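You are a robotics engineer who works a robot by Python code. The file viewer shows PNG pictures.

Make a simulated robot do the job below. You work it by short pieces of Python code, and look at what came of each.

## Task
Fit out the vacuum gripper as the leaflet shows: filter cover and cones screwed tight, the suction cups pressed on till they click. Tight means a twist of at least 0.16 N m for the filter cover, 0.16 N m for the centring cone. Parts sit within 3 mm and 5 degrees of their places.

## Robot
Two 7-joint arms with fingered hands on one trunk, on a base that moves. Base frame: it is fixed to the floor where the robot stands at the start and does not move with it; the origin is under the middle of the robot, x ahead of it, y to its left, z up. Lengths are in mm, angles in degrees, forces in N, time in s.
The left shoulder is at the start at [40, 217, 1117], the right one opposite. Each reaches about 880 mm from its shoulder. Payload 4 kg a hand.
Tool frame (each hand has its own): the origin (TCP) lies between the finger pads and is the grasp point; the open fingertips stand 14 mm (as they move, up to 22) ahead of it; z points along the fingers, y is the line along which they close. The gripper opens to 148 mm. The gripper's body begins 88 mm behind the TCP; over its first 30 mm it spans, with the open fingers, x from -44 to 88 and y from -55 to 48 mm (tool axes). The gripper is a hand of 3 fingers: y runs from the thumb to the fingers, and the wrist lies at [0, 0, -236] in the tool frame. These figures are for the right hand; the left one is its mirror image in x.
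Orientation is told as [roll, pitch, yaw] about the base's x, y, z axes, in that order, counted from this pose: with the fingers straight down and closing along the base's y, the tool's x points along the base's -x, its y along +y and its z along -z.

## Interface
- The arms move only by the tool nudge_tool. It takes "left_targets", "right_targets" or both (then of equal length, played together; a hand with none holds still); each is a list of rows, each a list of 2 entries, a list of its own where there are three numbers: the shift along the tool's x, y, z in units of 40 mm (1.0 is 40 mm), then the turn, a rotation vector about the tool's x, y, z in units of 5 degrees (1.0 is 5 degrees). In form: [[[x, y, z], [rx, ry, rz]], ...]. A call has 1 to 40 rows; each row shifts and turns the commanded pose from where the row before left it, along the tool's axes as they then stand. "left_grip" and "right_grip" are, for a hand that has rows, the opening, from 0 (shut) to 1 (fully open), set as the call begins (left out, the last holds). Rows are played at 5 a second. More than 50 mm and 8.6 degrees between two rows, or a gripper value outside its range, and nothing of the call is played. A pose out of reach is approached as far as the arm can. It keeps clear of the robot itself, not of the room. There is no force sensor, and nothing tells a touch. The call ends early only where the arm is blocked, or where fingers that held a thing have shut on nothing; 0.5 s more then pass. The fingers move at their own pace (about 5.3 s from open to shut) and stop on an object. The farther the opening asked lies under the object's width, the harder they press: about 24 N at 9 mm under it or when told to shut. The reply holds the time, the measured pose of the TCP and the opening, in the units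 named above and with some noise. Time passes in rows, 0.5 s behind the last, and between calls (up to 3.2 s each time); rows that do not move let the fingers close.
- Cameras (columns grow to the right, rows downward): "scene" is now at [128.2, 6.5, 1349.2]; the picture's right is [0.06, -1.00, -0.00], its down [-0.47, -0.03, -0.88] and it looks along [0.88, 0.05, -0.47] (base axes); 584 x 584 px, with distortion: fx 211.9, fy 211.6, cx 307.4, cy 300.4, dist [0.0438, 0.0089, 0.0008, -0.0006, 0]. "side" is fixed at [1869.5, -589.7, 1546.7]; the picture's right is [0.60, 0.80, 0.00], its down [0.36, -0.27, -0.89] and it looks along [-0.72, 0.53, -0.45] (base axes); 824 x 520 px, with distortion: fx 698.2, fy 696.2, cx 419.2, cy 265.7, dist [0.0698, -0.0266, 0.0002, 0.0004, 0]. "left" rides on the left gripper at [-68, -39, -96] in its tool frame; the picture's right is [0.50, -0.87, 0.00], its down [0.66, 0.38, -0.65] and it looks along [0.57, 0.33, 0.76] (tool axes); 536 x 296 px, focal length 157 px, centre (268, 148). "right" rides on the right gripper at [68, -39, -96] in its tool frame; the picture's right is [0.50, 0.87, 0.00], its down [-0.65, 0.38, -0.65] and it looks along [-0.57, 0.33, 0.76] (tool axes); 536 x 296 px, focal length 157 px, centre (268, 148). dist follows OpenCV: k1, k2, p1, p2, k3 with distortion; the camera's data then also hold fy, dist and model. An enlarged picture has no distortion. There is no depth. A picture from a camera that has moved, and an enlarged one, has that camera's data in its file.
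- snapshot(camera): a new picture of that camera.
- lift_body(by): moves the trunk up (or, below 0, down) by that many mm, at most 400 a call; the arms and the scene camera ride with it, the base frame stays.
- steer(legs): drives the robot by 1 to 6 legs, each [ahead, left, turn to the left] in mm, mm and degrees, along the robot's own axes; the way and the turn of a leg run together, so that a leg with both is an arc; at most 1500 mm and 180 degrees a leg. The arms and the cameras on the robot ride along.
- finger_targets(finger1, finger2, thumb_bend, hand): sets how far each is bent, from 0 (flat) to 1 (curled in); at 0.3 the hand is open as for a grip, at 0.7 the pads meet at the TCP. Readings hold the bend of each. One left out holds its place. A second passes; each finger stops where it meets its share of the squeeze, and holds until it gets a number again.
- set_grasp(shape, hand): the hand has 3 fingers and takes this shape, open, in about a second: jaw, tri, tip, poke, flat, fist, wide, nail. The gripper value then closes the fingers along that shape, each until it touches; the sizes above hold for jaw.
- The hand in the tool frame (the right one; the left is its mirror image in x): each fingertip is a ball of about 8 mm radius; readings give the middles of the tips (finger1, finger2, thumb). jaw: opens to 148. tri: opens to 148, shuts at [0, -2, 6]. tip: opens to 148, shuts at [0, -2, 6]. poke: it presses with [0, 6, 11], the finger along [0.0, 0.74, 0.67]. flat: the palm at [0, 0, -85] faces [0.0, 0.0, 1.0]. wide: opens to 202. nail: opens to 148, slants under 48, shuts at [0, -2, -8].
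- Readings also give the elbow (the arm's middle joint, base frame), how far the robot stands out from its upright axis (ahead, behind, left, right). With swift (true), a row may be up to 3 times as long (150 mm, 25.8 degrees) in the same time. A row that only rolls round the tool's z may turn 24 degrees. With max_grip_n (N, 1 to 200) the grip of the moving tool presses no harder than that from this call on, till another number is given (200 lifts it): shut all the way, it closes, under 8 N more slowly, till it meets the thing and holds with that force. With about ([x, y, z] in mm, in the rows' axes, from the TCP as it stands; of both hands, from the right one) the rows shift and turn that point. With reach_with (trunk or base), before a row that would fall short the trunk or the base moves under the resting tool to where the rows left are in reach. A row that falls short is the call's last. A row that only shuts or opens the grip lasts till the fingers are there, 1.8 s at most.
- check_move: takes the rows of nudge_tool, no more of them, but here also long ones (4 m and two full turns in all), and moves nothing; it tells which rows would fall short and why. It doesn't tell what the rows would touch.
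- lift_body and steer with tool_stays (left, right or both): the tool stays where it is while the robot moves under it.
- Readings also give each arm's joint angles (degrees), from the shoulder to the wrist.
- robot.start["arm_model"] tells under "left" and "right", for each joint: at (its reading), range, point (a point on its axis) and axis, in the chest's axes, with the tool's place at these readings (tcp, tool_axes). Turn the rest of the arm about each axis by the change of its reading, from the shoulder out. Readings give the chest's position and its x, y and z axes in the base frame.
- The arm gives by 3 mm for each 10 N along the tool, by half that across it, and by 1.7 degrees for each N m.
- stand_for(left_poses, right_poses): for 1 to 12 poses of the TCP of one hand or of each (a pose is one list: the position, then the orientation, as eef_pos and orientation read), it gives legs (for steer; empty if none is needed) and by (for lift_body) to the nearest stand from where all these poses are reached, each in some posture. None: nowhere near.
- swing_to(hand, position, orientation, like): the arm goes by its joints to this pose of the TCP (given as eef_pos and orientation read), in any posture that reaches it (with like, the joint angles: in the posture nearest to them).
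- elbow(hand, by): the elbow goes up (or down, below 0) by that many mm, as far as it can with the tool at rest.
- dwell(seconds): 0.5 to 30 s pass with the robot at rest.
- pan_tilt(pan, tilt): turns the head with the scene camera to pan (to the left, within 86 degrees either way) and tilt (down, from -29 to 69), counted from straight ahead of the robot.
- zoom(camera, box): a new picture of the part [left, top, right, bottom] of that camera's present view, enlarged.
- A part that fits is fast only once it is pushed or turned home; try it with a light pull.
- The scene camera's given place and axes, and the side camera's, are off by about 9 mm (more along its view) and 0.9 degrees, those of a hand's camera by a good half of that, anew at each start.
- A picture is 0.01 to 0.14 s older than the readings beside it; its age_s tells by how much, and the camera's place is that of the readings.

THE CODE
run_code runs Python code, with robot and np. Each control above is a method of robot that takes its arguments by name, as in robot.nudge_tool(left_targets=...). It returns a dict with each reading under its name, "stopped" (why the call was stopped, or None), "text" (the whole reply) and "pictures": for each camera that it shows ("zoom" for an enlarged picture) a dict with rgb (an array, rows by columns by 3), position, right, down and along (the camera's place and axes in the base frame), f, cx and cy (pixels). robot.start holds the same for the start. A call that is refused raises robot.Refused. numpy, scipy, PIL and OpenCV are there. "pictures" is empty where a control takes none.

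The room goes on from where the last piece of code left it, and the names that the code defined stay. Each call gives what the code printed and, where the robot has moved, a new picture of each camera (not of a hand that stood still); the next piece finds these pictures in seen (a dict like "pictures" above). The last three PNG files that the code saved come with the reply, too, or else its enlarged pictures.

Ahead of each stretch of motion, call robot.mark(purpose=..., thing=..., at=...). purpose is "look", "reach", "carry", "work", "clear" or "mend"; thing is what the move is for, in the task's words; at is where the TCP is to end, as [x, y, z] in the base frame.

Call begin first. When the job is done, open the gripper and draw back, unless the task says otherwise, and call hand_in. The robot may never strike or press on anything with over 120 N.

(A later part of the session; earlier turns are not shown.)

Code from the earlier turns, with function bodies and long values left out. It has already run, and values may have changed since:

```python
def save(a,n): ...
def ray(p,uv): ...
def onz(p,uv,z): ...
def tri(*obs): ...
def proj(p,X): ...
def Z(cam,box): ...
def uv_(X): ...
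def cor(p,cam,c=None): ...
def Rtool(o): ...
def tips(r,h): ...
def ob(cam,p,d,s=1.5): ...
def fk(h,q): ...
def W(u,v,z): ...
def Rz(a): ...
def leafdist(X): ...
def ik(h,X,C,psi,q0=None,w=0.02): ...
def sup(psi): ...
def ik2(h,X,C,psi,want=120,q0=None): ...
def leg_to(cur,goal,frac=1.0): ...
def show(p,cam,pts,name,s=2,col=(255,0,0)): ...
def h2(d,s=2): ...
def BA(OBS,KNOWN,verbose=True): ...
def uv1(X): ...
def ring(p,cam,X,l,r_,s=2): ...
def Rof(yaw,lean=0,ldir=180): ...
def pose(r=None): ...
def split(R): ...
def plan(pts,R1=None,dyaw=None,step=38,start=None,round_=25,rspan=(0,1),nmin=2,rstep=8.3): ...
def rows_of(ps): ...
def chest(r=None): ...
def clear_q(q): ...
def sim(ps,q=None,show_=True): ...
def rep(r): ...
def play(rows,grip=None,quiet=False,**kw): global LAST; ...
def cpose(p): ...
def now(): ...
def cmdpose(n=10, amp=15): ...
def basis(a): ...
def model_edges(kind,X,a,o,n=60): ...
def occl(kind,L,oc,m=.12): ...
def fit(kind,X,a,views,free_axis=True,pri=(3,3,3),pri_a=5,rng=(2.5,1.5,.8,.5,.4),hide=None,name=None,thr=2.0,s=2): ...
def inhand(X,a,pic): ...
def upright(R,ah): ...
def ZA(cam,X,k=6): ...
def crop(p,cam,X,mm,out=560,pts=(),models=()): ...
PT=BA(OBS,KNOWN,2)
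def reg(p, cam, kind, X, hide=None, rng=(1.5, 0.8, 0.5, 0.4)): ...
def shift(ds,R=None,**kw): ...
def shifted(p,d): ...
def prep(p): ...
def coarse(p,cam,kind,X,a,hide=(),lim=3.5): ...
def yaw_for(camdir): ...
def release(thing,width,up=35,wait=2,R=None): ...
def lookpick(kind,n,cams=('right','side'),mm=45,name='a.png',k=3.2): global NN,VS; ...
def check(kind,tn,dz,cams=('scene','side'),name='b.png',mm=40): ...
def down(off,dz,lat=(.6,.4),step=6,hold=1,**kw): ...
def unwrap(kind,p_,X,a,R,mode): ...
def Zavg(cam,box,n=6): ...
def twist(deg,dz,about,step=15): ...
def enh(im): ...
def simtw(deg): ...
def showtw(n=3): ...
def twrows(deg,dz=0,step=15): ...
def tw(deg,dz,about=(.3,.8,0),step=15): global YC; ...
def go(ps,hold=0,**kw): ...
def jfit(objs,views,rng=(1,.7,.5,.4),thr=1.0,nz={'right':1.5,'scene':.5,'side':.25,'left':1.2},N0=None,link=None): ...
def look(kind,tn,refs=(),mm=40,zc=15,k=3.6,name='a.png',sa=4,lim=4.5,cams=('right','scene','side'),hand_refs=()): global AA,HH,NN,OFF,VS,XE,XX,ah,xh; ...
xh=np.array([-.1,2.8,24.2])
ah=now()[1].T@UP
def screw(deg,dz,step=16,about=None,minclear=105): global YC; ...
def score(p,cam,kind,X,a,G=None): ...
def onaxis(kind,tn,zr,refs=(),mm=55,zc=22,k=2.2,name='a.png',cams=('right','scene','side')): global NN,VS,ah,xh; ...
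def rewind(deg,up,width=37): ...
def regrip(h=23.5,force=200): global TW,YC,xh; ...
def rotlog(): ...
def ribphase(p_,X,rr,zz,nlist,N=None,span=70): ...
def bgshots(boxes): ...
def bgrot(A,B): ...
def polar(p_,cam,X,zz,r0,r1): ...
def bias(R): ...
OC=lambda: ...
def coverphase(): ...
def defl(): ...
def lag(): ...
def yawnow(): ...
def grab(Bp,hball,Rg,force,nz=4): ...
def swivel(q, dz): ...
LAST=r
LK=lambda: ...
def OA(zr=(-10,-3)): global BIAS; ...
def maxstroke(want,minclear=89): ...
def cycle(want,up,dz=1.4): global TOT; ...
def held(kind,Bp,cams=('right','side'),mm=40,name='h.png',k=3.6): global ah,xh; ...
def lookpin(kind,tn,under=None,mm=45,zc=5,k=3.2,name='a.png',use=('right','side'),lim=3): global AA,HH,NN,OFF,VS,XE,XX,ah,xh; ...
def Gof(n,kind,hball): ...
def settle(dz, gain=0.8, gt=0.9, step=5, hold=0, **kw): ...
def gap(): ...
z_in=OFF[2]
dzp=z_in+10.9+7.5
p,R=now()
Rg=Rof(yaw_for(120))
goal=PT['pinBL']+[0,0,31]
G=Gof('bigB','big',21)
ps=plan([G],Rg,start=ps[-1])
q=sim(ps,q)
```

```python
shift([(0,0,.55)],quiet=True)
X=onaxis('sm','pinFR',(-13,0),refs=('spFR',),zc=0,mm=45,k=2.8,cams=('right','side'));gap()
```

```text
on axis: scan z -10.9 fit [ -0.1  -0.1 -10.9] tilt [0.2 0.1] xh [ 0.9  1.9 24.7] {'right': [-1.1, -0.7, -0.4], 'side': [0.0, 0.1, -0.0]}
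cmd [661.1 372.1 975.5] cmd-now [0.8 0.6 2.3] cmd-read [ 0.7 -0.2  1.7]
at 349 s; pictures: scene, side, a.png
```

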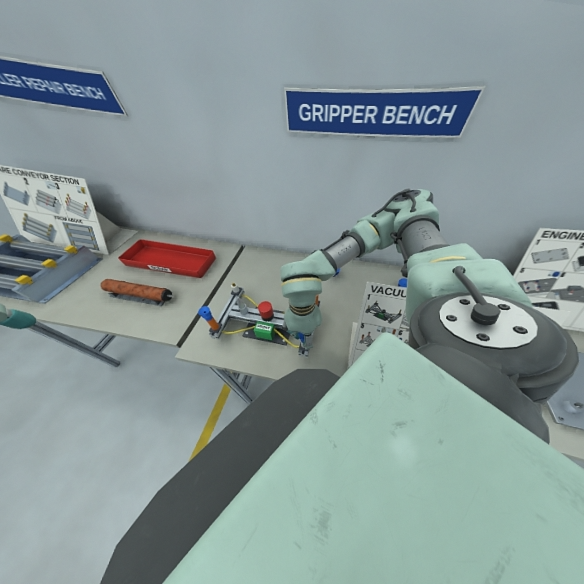

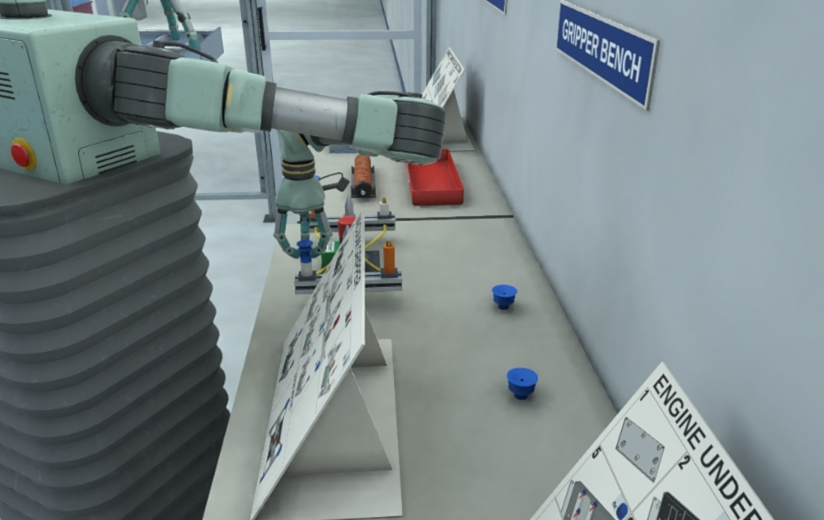

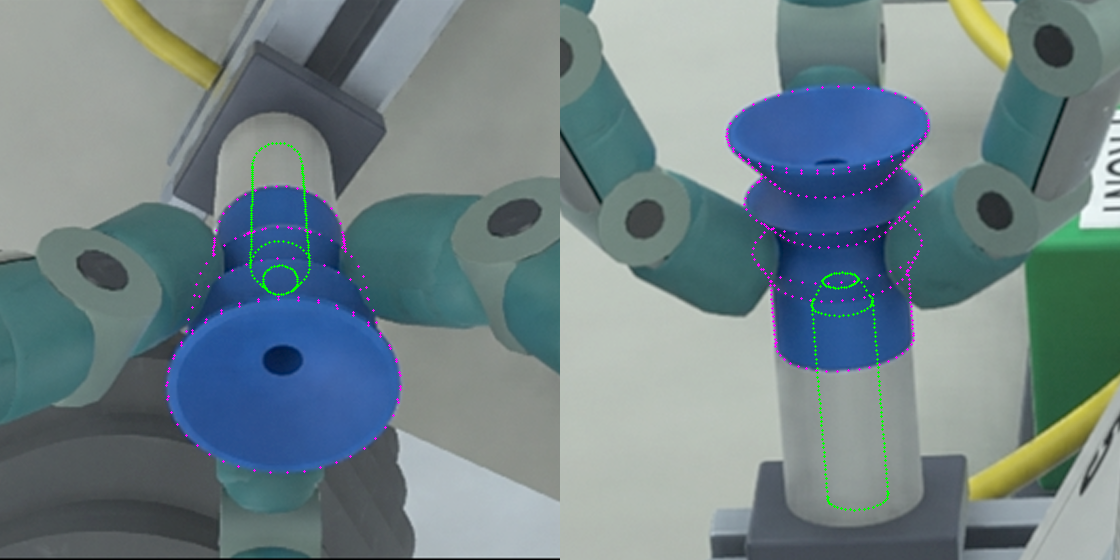

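```python
release('small suction cup',52,up=45)
Rg=Rof(yaw_for(120));G=Gof('bigA','big',21)
robot.mark(purpose='reach',thing='large suction cup',at=G.round().tolist())
ps=plan([W(668,400,1028),W(700,690,1020),G+[0,0,95],G+[0,0,45]],Rg,start=now(),round_=20)
go(ps,1,grip=70/148)
X=check('sm','pinFR',-11,mm=40)
Bp=lookpick('big','bigA',k=2.8)
```

```text
t 355.6 stop None p [993.7 270.2 922.2] uv [701.  754.4 922.2] ori [0.0, 0.2, -122.0] w 69.9 
  q [71.5, 62.1, -93.5, 57.0, -109.7, 80.8, -61.8] elbow [ 887.  561. 1260.] clear 159 chest [666.4, -409.6, 1325.6] 
  tips [[36.7, 20.9, 5.2], [-37.1, 20.7, 5.3], [0.3, -43.4, 6.0]]
   ["right joints allow a turn about the tool's z of: [240.0, -110.0]"]
  off goal [-1.1 -1.4  0.7] [-1.5 -0.7  1.2]
seat sm pinFR [ -0.3  -0.3 -10.8] z 948.2 tilt [0.1 0.2] [0.1, 0.1]
part at [702.1 755.  849.4] vs map [-0.3 -0.1 -0. ] cam {'right': [-0.8, -0.2, 0.8], 'side': [0.0, 0.0, -0.0]}
at 356 s; pictures: scene, right, side, b.png, a.png
```

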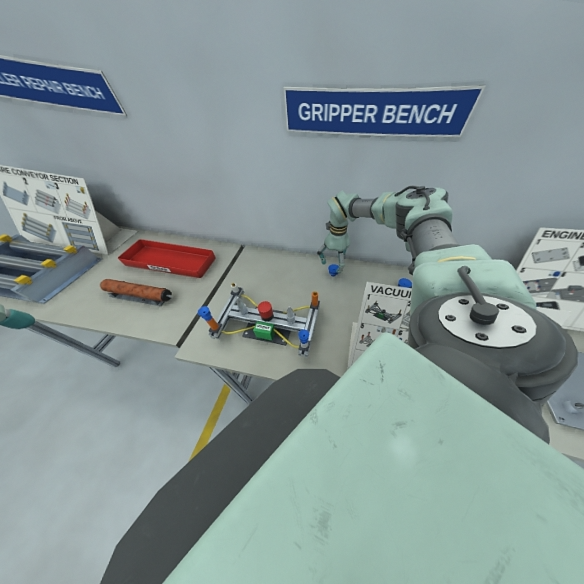

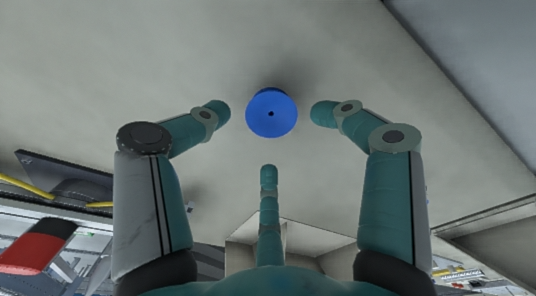

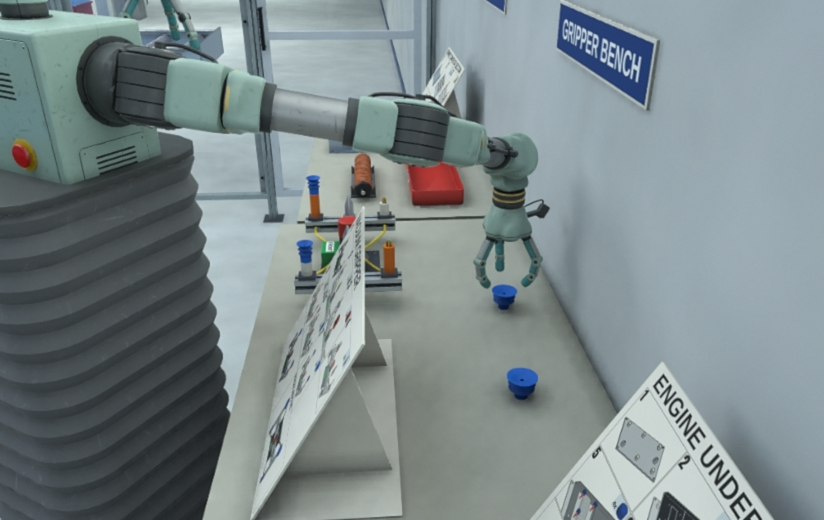

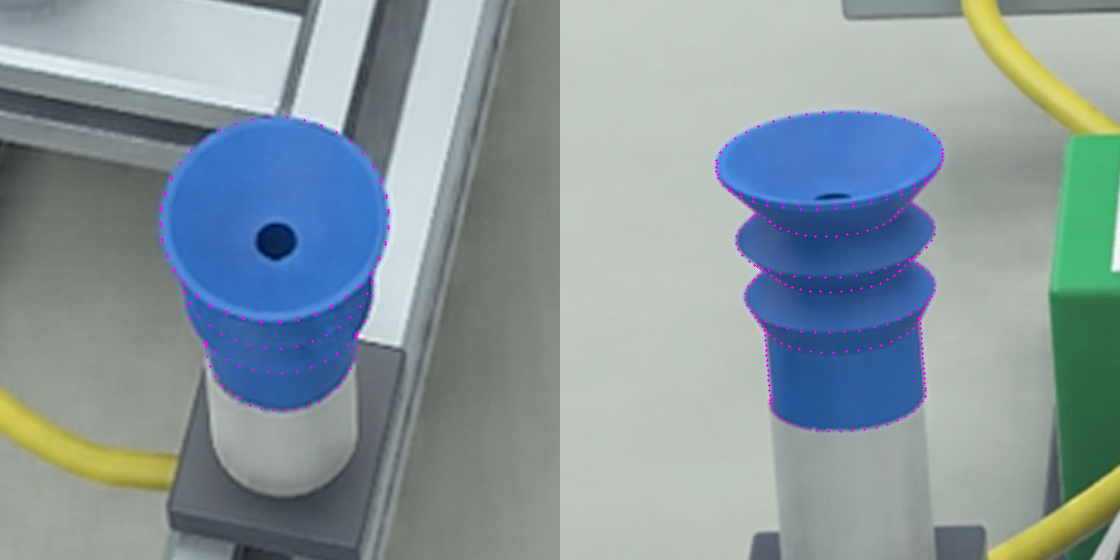

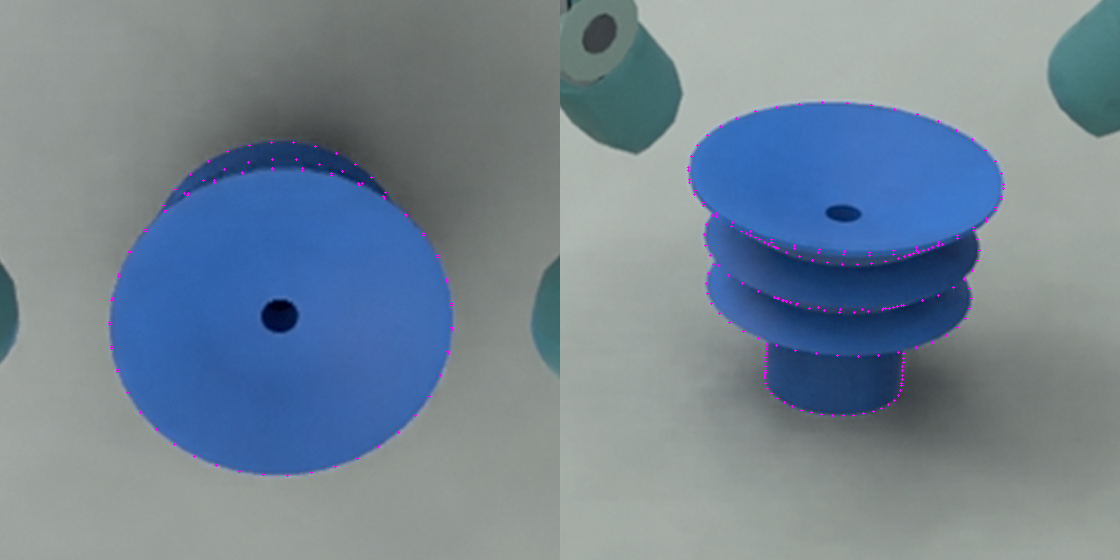

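```python
grab(Bp,22.5,Rg,12,nz=4)
held('big',Bp,mm=45,k=2.8)
```

```text
off goal [-0.2  0.7  0.3] [-0.5  1.7 -0.6]
t 359.6 stop None p [995.6 273.1 876. ] uv [701.1 757.8 876. ] ori [-0.2, -0.3, -121.6] w 40.1 
  q [65.6, 57.4, -91.7, 47.7, -105.5, 76.1, -66.0] elbow [ 866.  560. 1232.] clear 133 chest [666.3, -409.6, 1325.6] 
  tips [[23.2, 13.6, 4.7], [-24.7, 14.3, 5.0], [0.4, -26.4, 6.5]]
   ["right joints allow a turn about the tool's z of: [240.0, -100.0]"]
held at [702.5 754.7 850.4] xh [-1.5  2.  26.9] axis in hand [-0.7 -0.1] cam {'right': [-0.8, -0.6, 0.4], 'side': [0.0, 0.0, -0.0]}
at 360 s; pictures: scene, right, side, h.png
```

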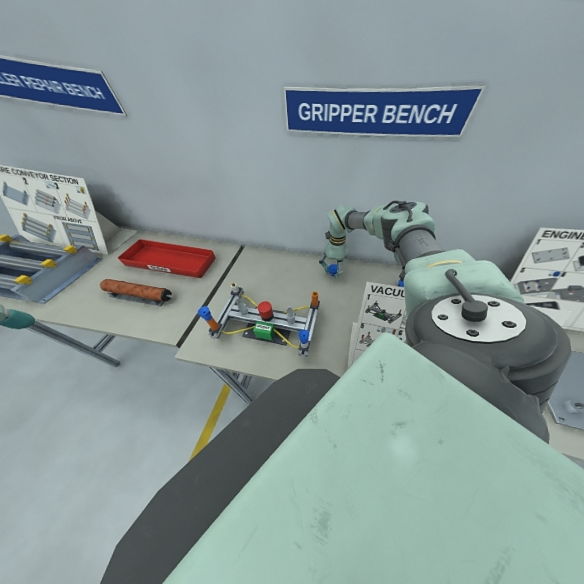

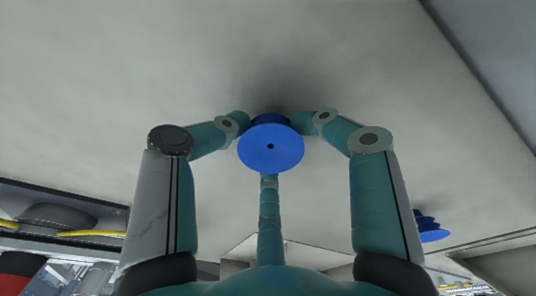

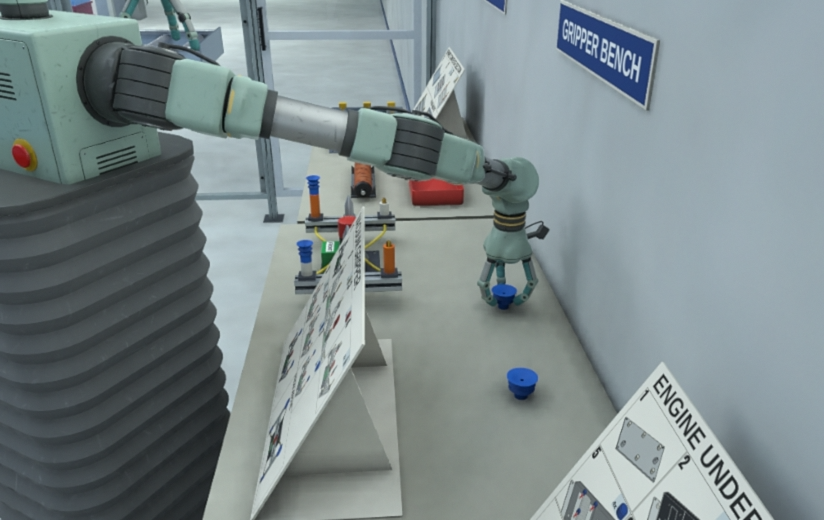

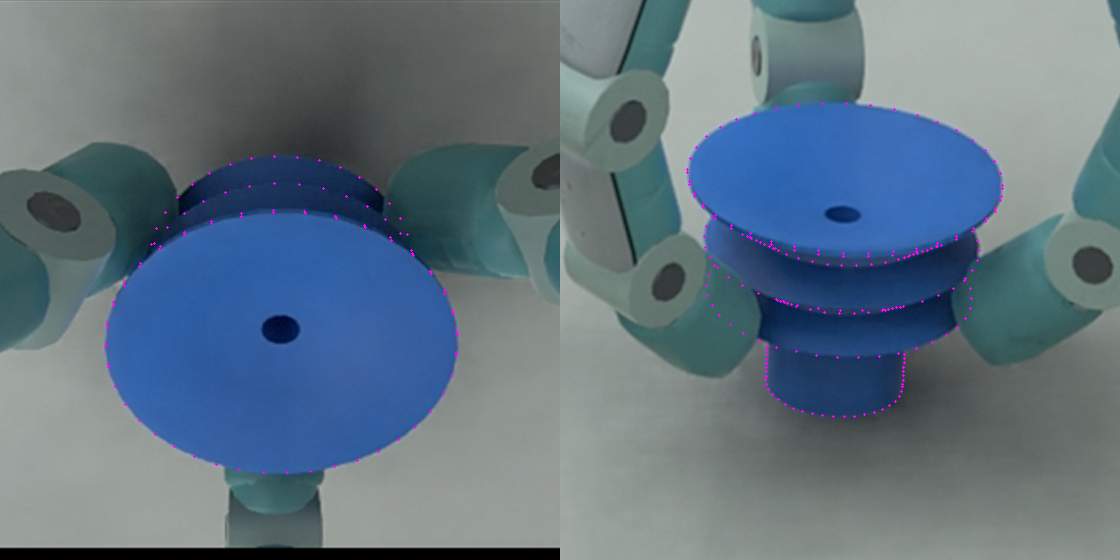

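```python
p,R=now();Rp=upright(Rof(yaw_for(120)),ah);goal=PT['pinBL']+[0,0,5.5]-Rp@xh-bias(Rp)
robot.mark(purpose='carry',thing='large suction cup',at=(goal-[0,0,8]).round().tolist())
ps=plan([p+[0,0,80],W(440,590,1018),goal+[0,0,28],goal],Rp,start=(p,R),rspan=(.25,.85),round_=16);sim(ps)
go(ps,2,grip=0,max_grip_n=200)
lookpin('big','pinBL',under='spBL',zc=5,mm=50,k=2.5,use=('right','side','scene'))
```

```text
sim n 15 end [  82.   19.  -94.   45. -119.   96.  -36.] elbow [ 630.  474. 1275.] clear end 224 min 138 err 0.0
t 363.8 stop None p [591.4 263.4 989.9] uv [363.  536.1 989.9] ori [0.0, -0.7, -121.6] w 40.9 
  q [83.3, 20.6, -96.7, 48.1, -116.4, 94.5, -34.5] elbow [ 635.  477. 1280.] clear 223 chest [664.7, -410.5, 1323.9] 
  tips [[21.6, 12.8, 5.3], [-23.4, 14.3, 5.1], [0.3, -24.8, 5.4]]
   ["right joints allow a turn about the tool's z of: [220.0, -140.0]"]
  off goal [-0.3 -0.  -1.4] [ 0.9  0.2 -0.7]
part-target [-0.22  0.51  4.4 ] coarse [ 0.  -0.1  4.6] tilt [0.3 0.1] | refs [[0.1, 0.0, -0.1], [-0.1, -0.0, 0.2]] | cam {'right': [-0.5, 0.1, -0.1], 'scene': [-0.1, -0.2, -0.1], 'side': [0.1, 0.0, -0.2]} | moved in hand [-0.1  0.2  1.2] xh [-1.3  2.  25.6] [-0.8  0.5]
at 364 s; pictures: scene, right, side, a.png
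```

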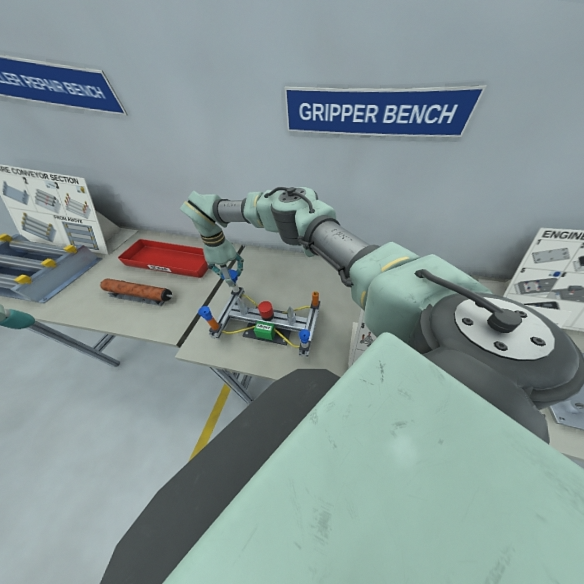

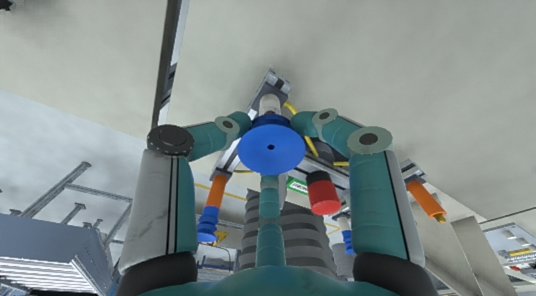

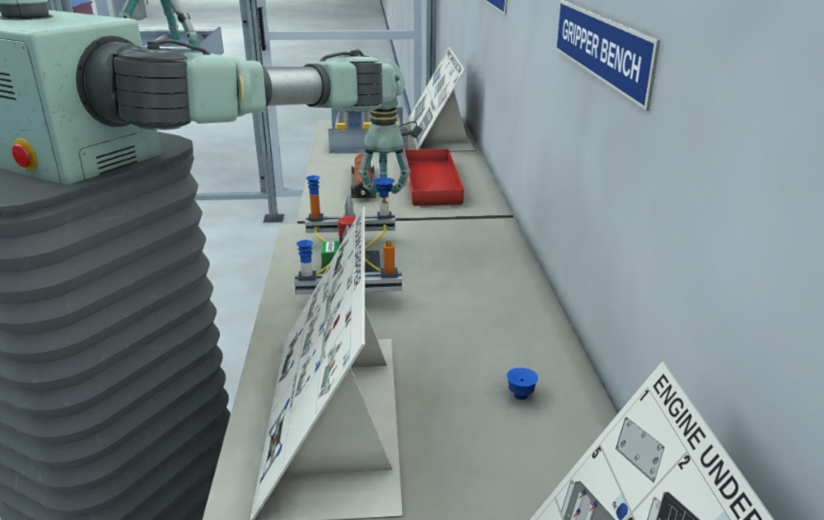

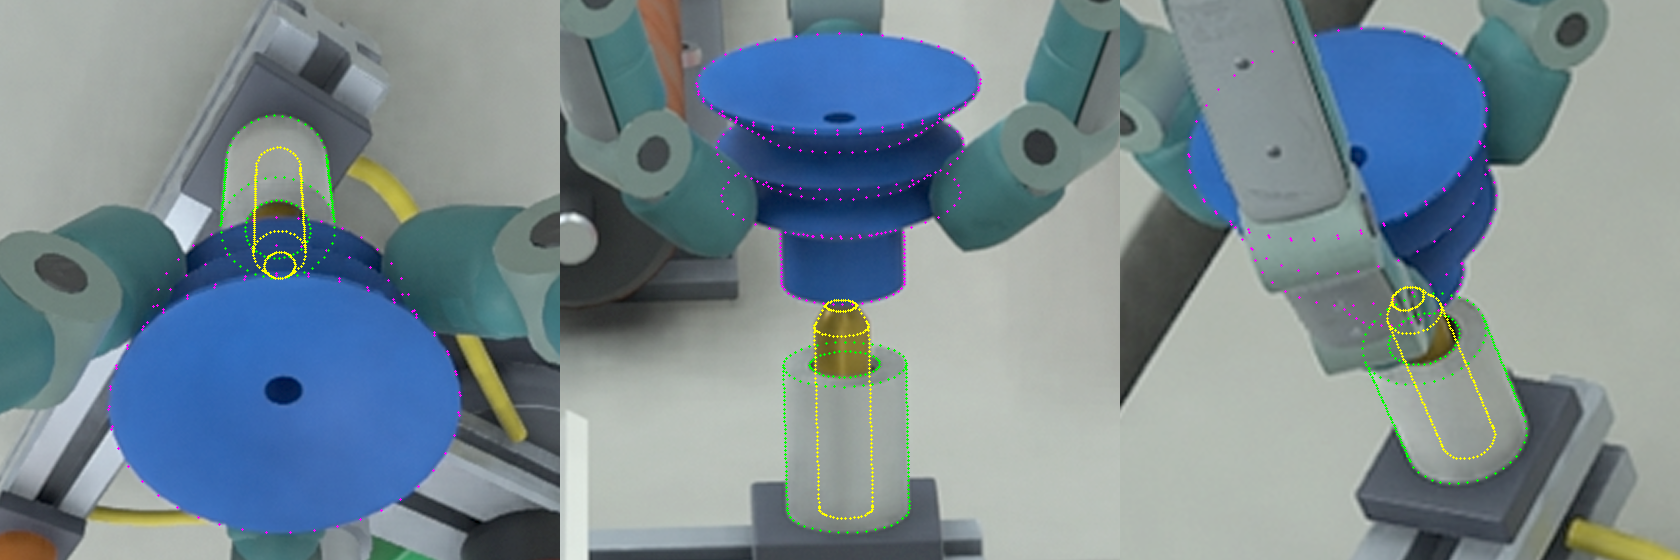

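```python
settle(OFF[2]+2,gain=.6,gt=0,quiet=True)
lookpin('big','pinBL',under='spBL',zc=3,mm=50,k=2.5,use=('right','side','scene'),name='b.png');c0=gap()
assert np.hypot(OFF[0],OFF[1])<1.6
p,R=now();robot.mark(purpose='work',thing='large suction cup',at=(p-[0,0,10]).round().tolist())
z_in=OFF[2];dzp=z_in+10.9+7.5
down((OFF-[-.3,0,0])*[.7,.7,1],dzp,lat=(.8,.2),step=4,hold=1,quiet=True)
X=onaxis('big','pinBL',(-13,0),refs=('spBL',),zc=0,mm=48,k=2.5);gap();print(LAST['right_fingertips'])
```

```text
part-target [-0.18  0.04 -1.91] coarse [-0.2  0.9 -1.4] tilt [0.4 0.2] | refs [[-0.0, 0.1, -0.0], [0.0, 0.0, 0.0]] | cam {'right': [-0.4, -1.4, 0.6], 'scene': [0.1, -0.1, -0.1], 'side': [0.0, 0.0, 0.1]} | moved in hand [-0. -0.  0.] xh [-1.3  1.9 25.6] [-0.6  0.5]
cmd [362.4 535.4 983.7] cmd-now [ 0.6 -1.5  1.7] cmd-read [ 0.1 -2.2  2. ]
on axis: scan z -10.2 fit [ -0.4  -0.  -10.8] tilt [-0.3  0.1] xh [-1.3  2.3 24.9] {'right': [-0.0, 0.1, 1.3], 'scene': [0.2, -0.1, -0.2], 'side': [0.0, 0.0, -0.0]}
cmd [362.2 535.1 967.5] cmd-now [ 1.3 -0.  -4.3] cmd-read [ 0.7 -0.6 -4.4]
[[23.5, 13.3, 4.6], [-23.4, 14.3, 5.1], [0.3, -24.8, 5.4]]
at 366 s; pictures: scene, right, side, b.png, a.png
```

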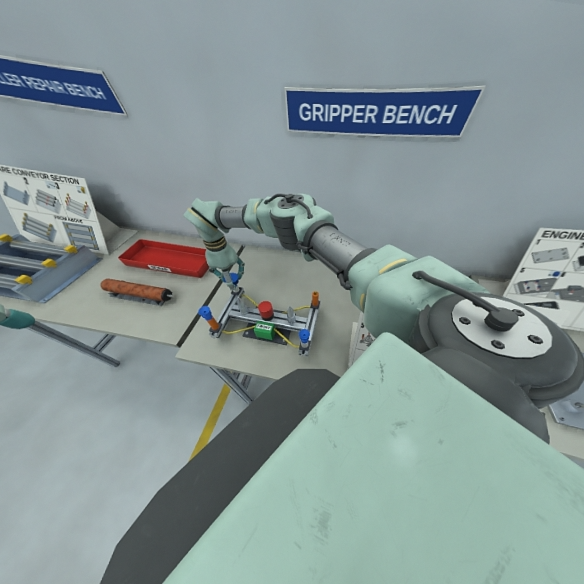

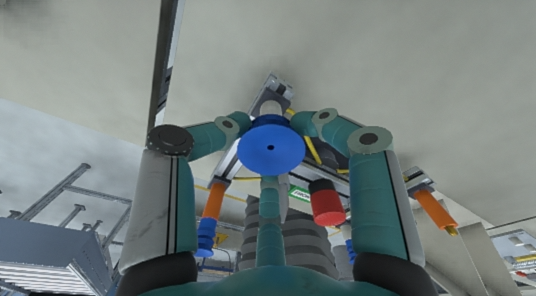

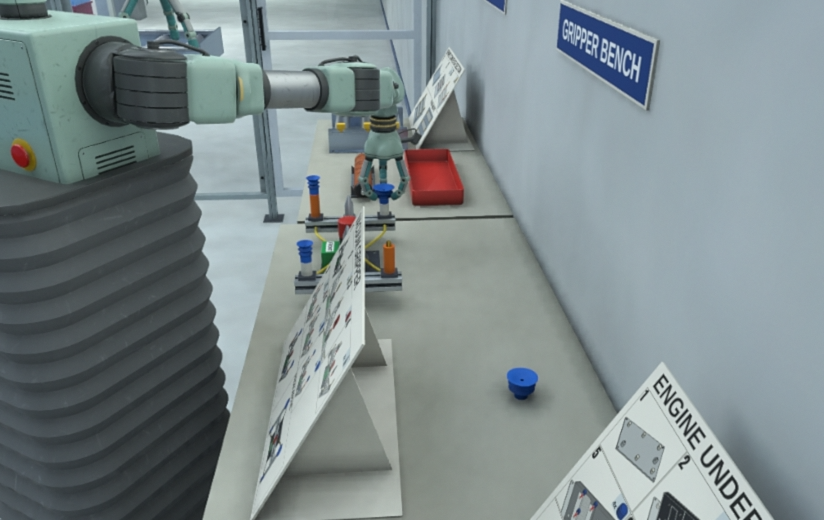

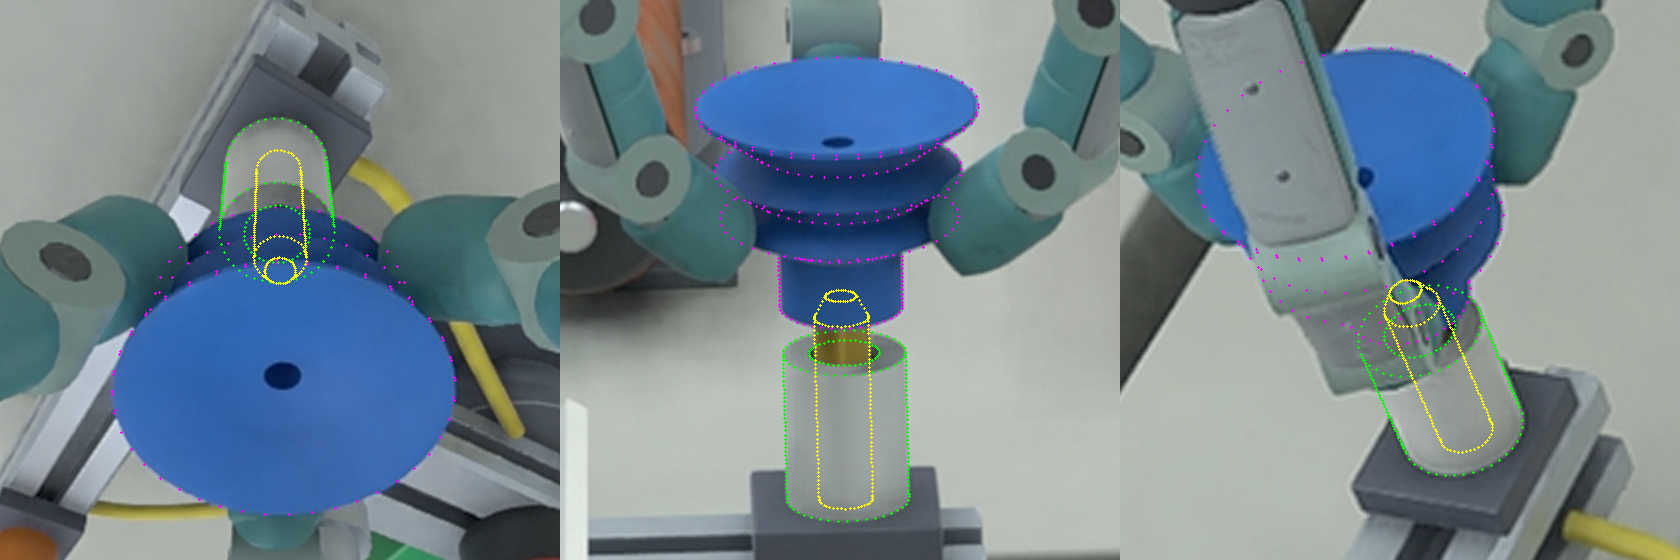

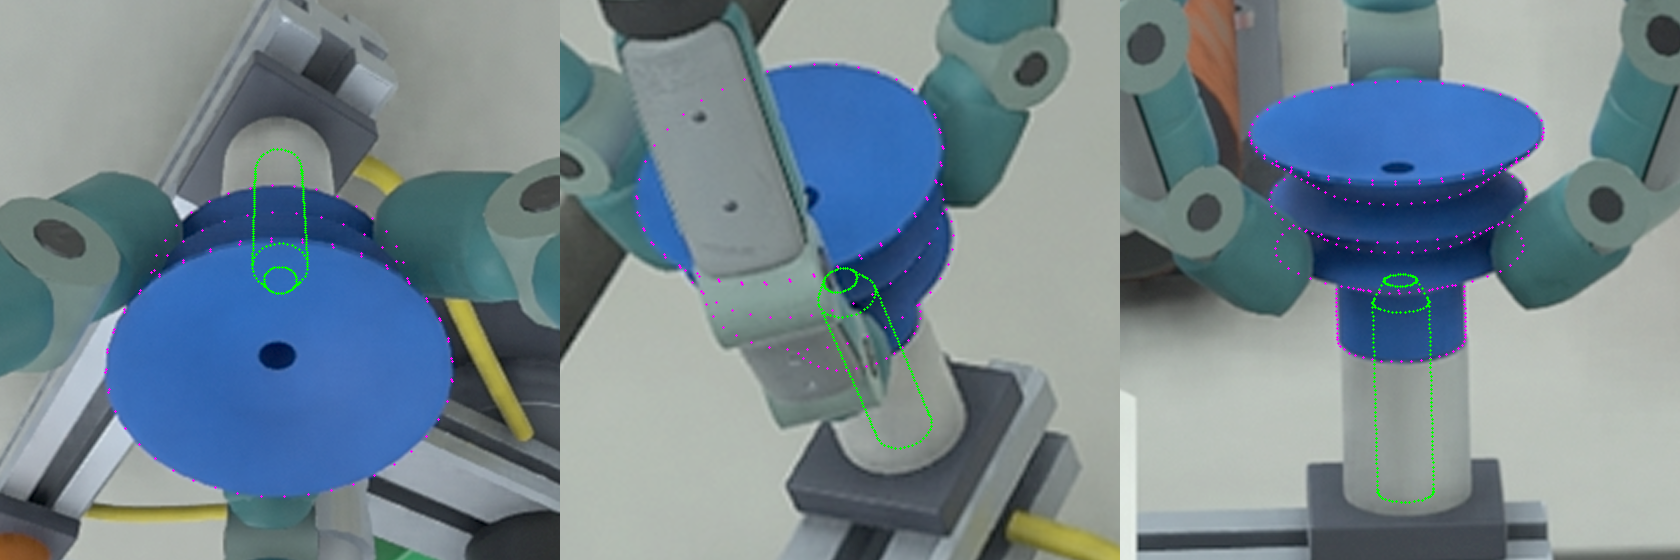

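```python
shift([(0,0,4),(0,0,4),(0,0,2.1),(0,0,0)],quiet=True)
X=onaxis('big','pinBL',(-13,0),refs=('spBL',),zc=0,mm=48,k=2.5);gap();print(LAST['right_fingertips'])
```

```text
on axis: scan z -9.9 fit [ -0.4  -0.  -10.8] tilt [-0.3  0.1] xh [-1.3  2.  25.9] {'right': [-0.5, 0.5, 0.6], 'scene': [0.3, -0.1, -0.3], 'side': [0.0, 0.0, -0.0]}
cmd [362.6 535.8 977.3] cmd-now [1.  1.  3.9] cmd-read [-0.  -0.3  3.9]
[[22.5, 12.6, 5.1], [-24.4, 12.4, 4.9], [0.4, -25.2, 5.3]]
at 367 s; pictures: scene, side, a.png
```

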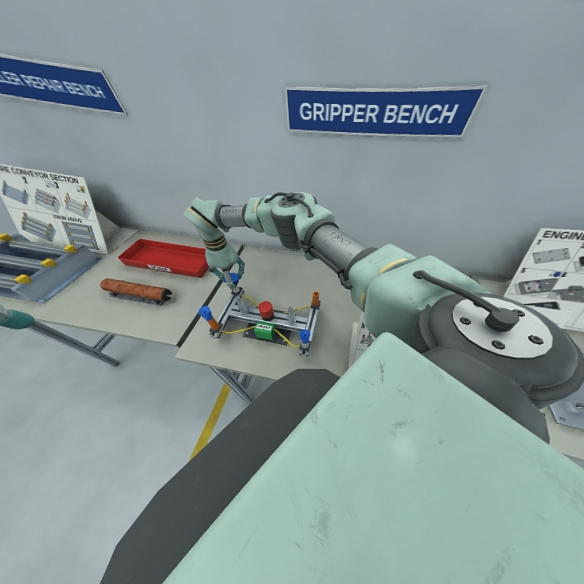

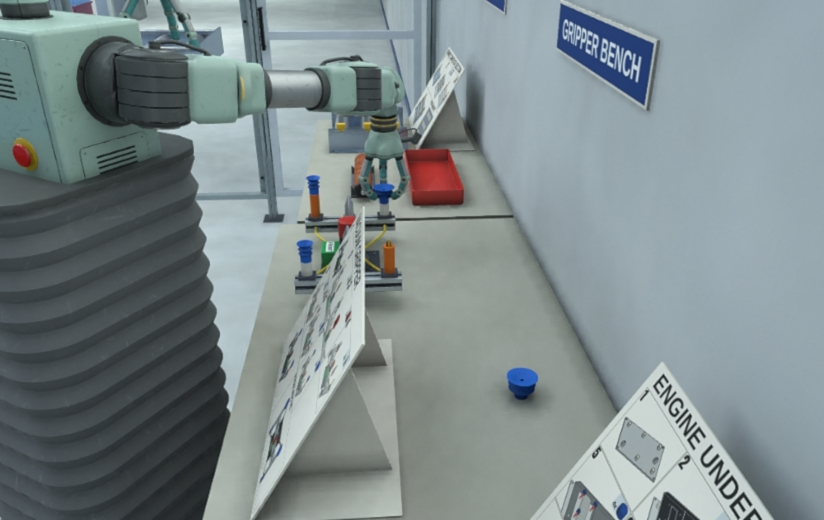

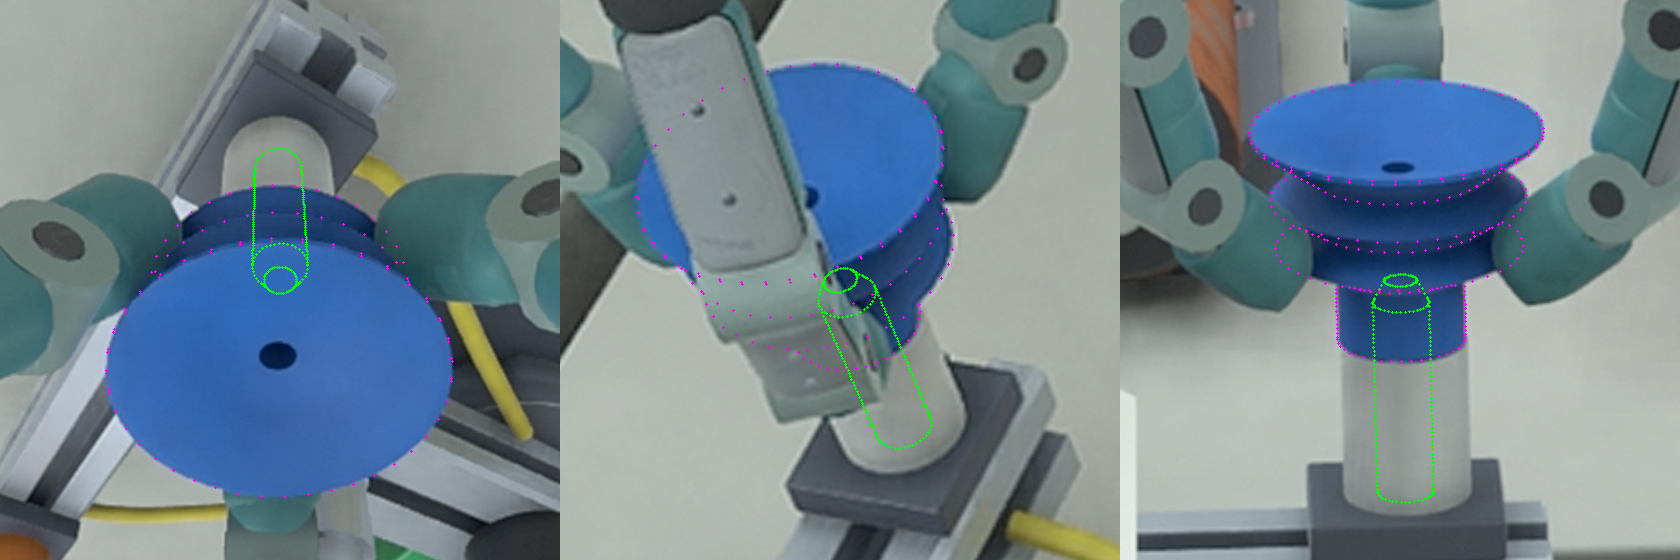

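```python
release('large suction cup',70,up=45)
Rg=Rof(yaw_for(120));G=Gof('bigB','big',22.5)
robot.mark(purpose='reach',thing='large suction cup',at=G.round().tolist())
ps=plan([W(388,550,1030),W(700,660,1022),G+W(-20,-5,105),G+[0,0,45]],Rg,start=now(),round_=20);sim(ps)
go(ps,1)
Bp=lookpick('big','bigB',k=2.8)
```

```text
sim n 21 end [  81.   94. -119.   70.  -93.   65.  -79.] elbow [1073.  509. 1310.] clear end 173 min 173 err 0.0
t 375.3 stop None p [1223.9   94.3  925.4] uv [989.4 726.6 925.4] ori [-0.1, 0.1, -122.0] w 69.1 
  q [76.5, 95.0, -113.4, 72.3, -93.5, 64.7, -78.3] elbow [1078.  507. 1315.] clear 174 chest [667.7, -411.7, 1324.0] 
  tips [[36.1, 21.9, 5.2], [-37.3, 20.6, 5.7], [-0.7, -42.8, 5.9]]
   ["right joints allow a turn about the tool's z of: [250.0, -90.0]"]
  off goal [ 0.8 -0.1  2.4] [ 1.  -1.1  2.8]
part at [987.7 727.8 849.5] vs map [-0.6  0.1 -0. ] cam {'right': [-0.6, -2.3, 0.4], 'side': [0.1, 0.1, 0.0]}
at 375 s; pictures: scene, right, side, a.png
```

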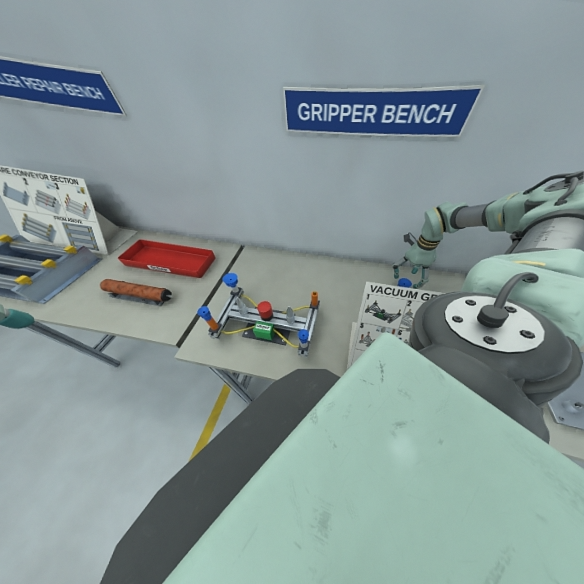

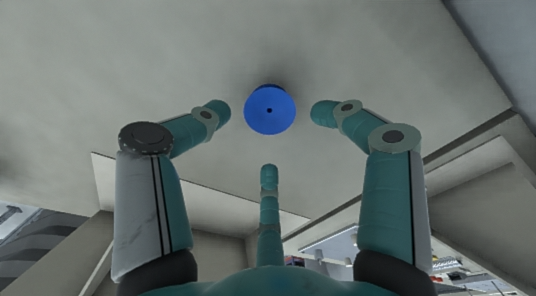

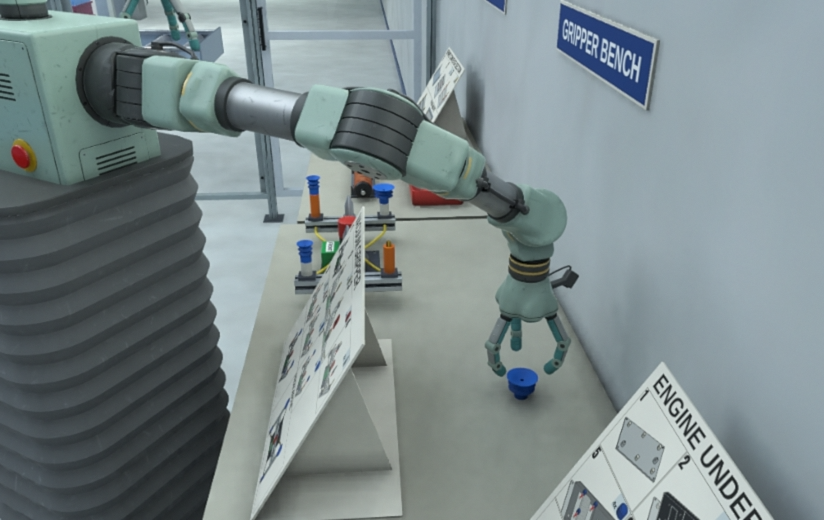

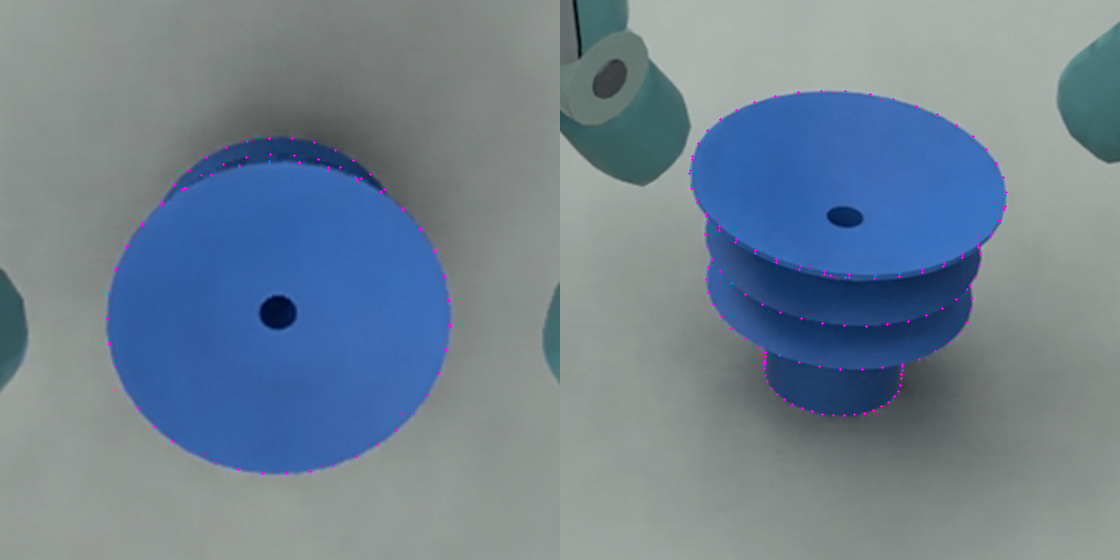

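```python
X=check('big','pinBL',-11,mm=40)
grab(Bp,22.5,Rg,12,nz=4)
held('big',Bp,mm=45,k=2.8)
```

```text
seat big pinBL [ -1.   -0.  -10.8] z 948.2 tilt [-0.1  0.1] [0.0, 0.0]
  off goal [ 1.4 -3.4 -2.9] [ 0.9 -3.7 -2. ]
t 378.2 stop None p [1224.3   98.2  876.9] uv [987.6 730.1 876.9] ori [-0.2, 0.1, -122.0] w 36.9 
  q [70.3, 88.3, -119.5, 65.4, -79.0, 53.4, -80.5] elbow [1050.  525. 1299.] clear 161 chest [667.5, -411.5, 1324.0] 
  tips [[25.2, 14.5, 6.1], [-24.4, 13.6, 6.5], [0.1, -24.7, 6.8]]
   ["right joints allow a turn about the tool's z of: [250.0, -90.0]"]
held at [990.1 727.6 849.9] xh [-0.8  4.  27.3] axis in hand [0.1 0.5] cam {'right': [-0.8, -2.0, 0.6], 'side': [0.1, 0.1, -0.0]}
at 378 s; pictures: scene, right, side, b.png, h.png
```

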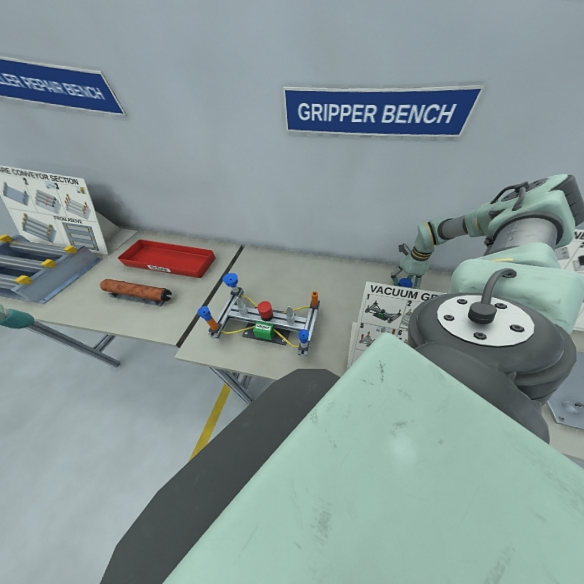

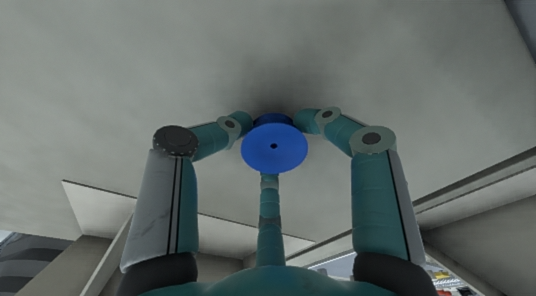

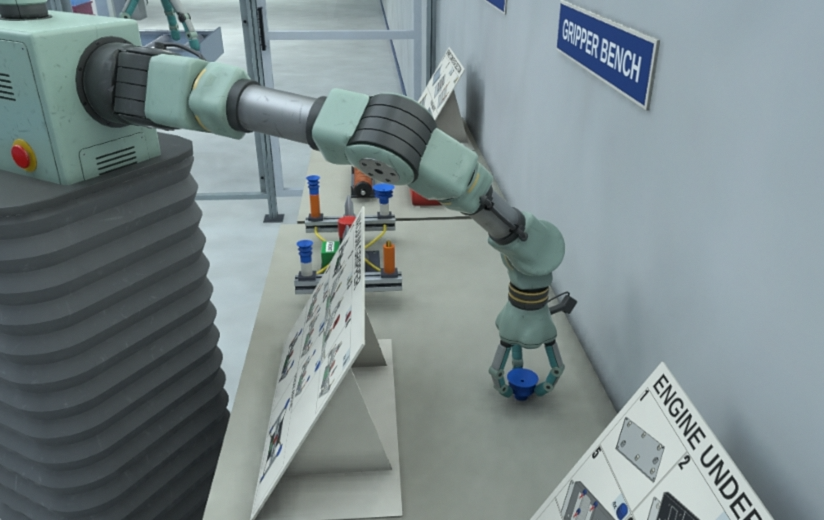

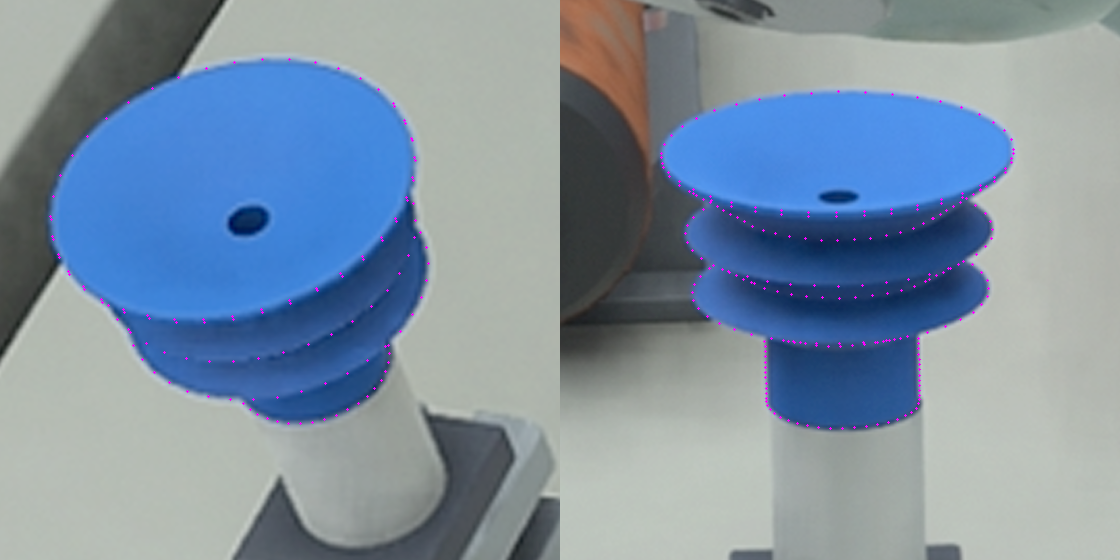

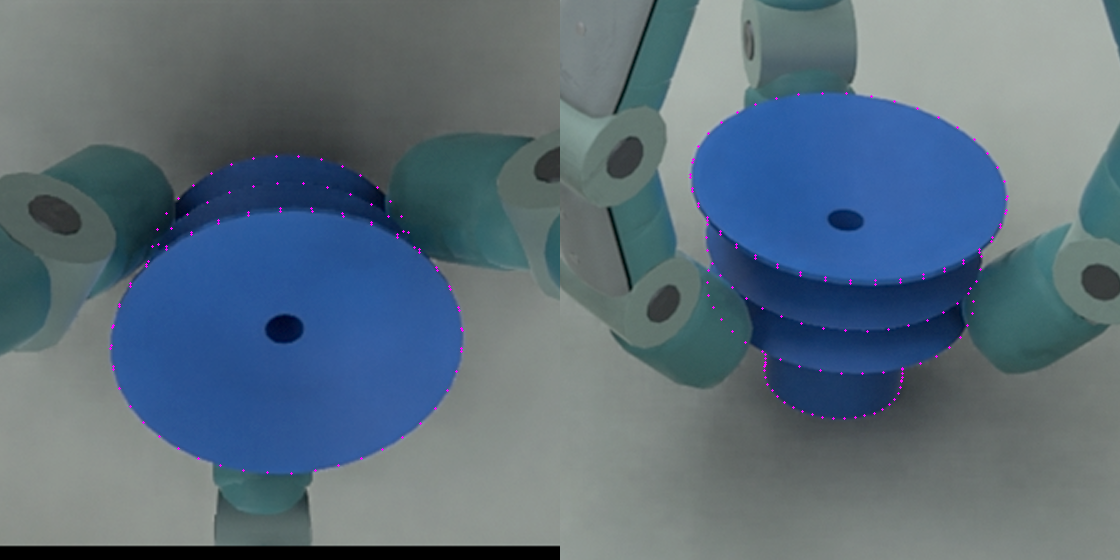

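```python
p,R=now();Rp=upright(Rof(yaw_for(120)),ah);goal=PT['pinBR']+[0,0,6]-Rp@xh-bias(Rp)
robot.mark(purpose='carry',thing='large suction cup',at=(goal-[0,0,8]).round().tolist())
ps=plan([p+[0,0,70],W(735,600,1040),goal+[0,0,28],goal],Rp,start=(p,R),rspan=(.25,.85),round_=16);sim(ps)
go(ps,2,grip=0,max_grip_n=200)
lookpin('big','pinBR',under='spBR',zc=5,mm=50,k=2.5,use=('right','side','scene'))
```

```text
sim n 15 end [  82.   70.  -94.  116. -127.   98.  -17.] elbow [ 930.  565. 1302.] clear end 174 min 166 err 0.0
t 381.8 stop None p [ 840.1  105.6 1019. ] uv [ 657.5  533.5 1019. ] ori [0.8, 0.0, -122.0] w 38.3 
  q [82.0, 70.3, -93.5, 116.1, -127.4, 98.4, -16.9] elbow [ 930.  564. 1305.] clear 175 chest [666.2, -410.4, 1324.9] 
  tips [[23.8, 13.6, 4.3], [-23.3, 14.0, 4.8], [-0.5, -23.7, 5.1]]
   ["right joints allow a turn about the tool's z of: [220.0, -160.0]"]
  off goal [-1.3  1.2 -0.5] [-1.1  1.   0.8]
part-target [-2.02  1.53  7.42] coarse [-0.4  1.9  7.9] tilt [0.4 0.7] | refs [[-0.0, -0.0, -0.1], [0.0, 0.0, 0.0]] | cam {'right': [-1.5, 0.2, 0.6], 'scene': [-0.1, -0.3, -0.0], 'side': [0.1, 0.1, -0.0]} | moved in hand [0.3 0.  2. ] xh [-0.8  4.3 25.3] [0.5 1.1]
at 382 s; pictures: scene, right, side, a.png
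```

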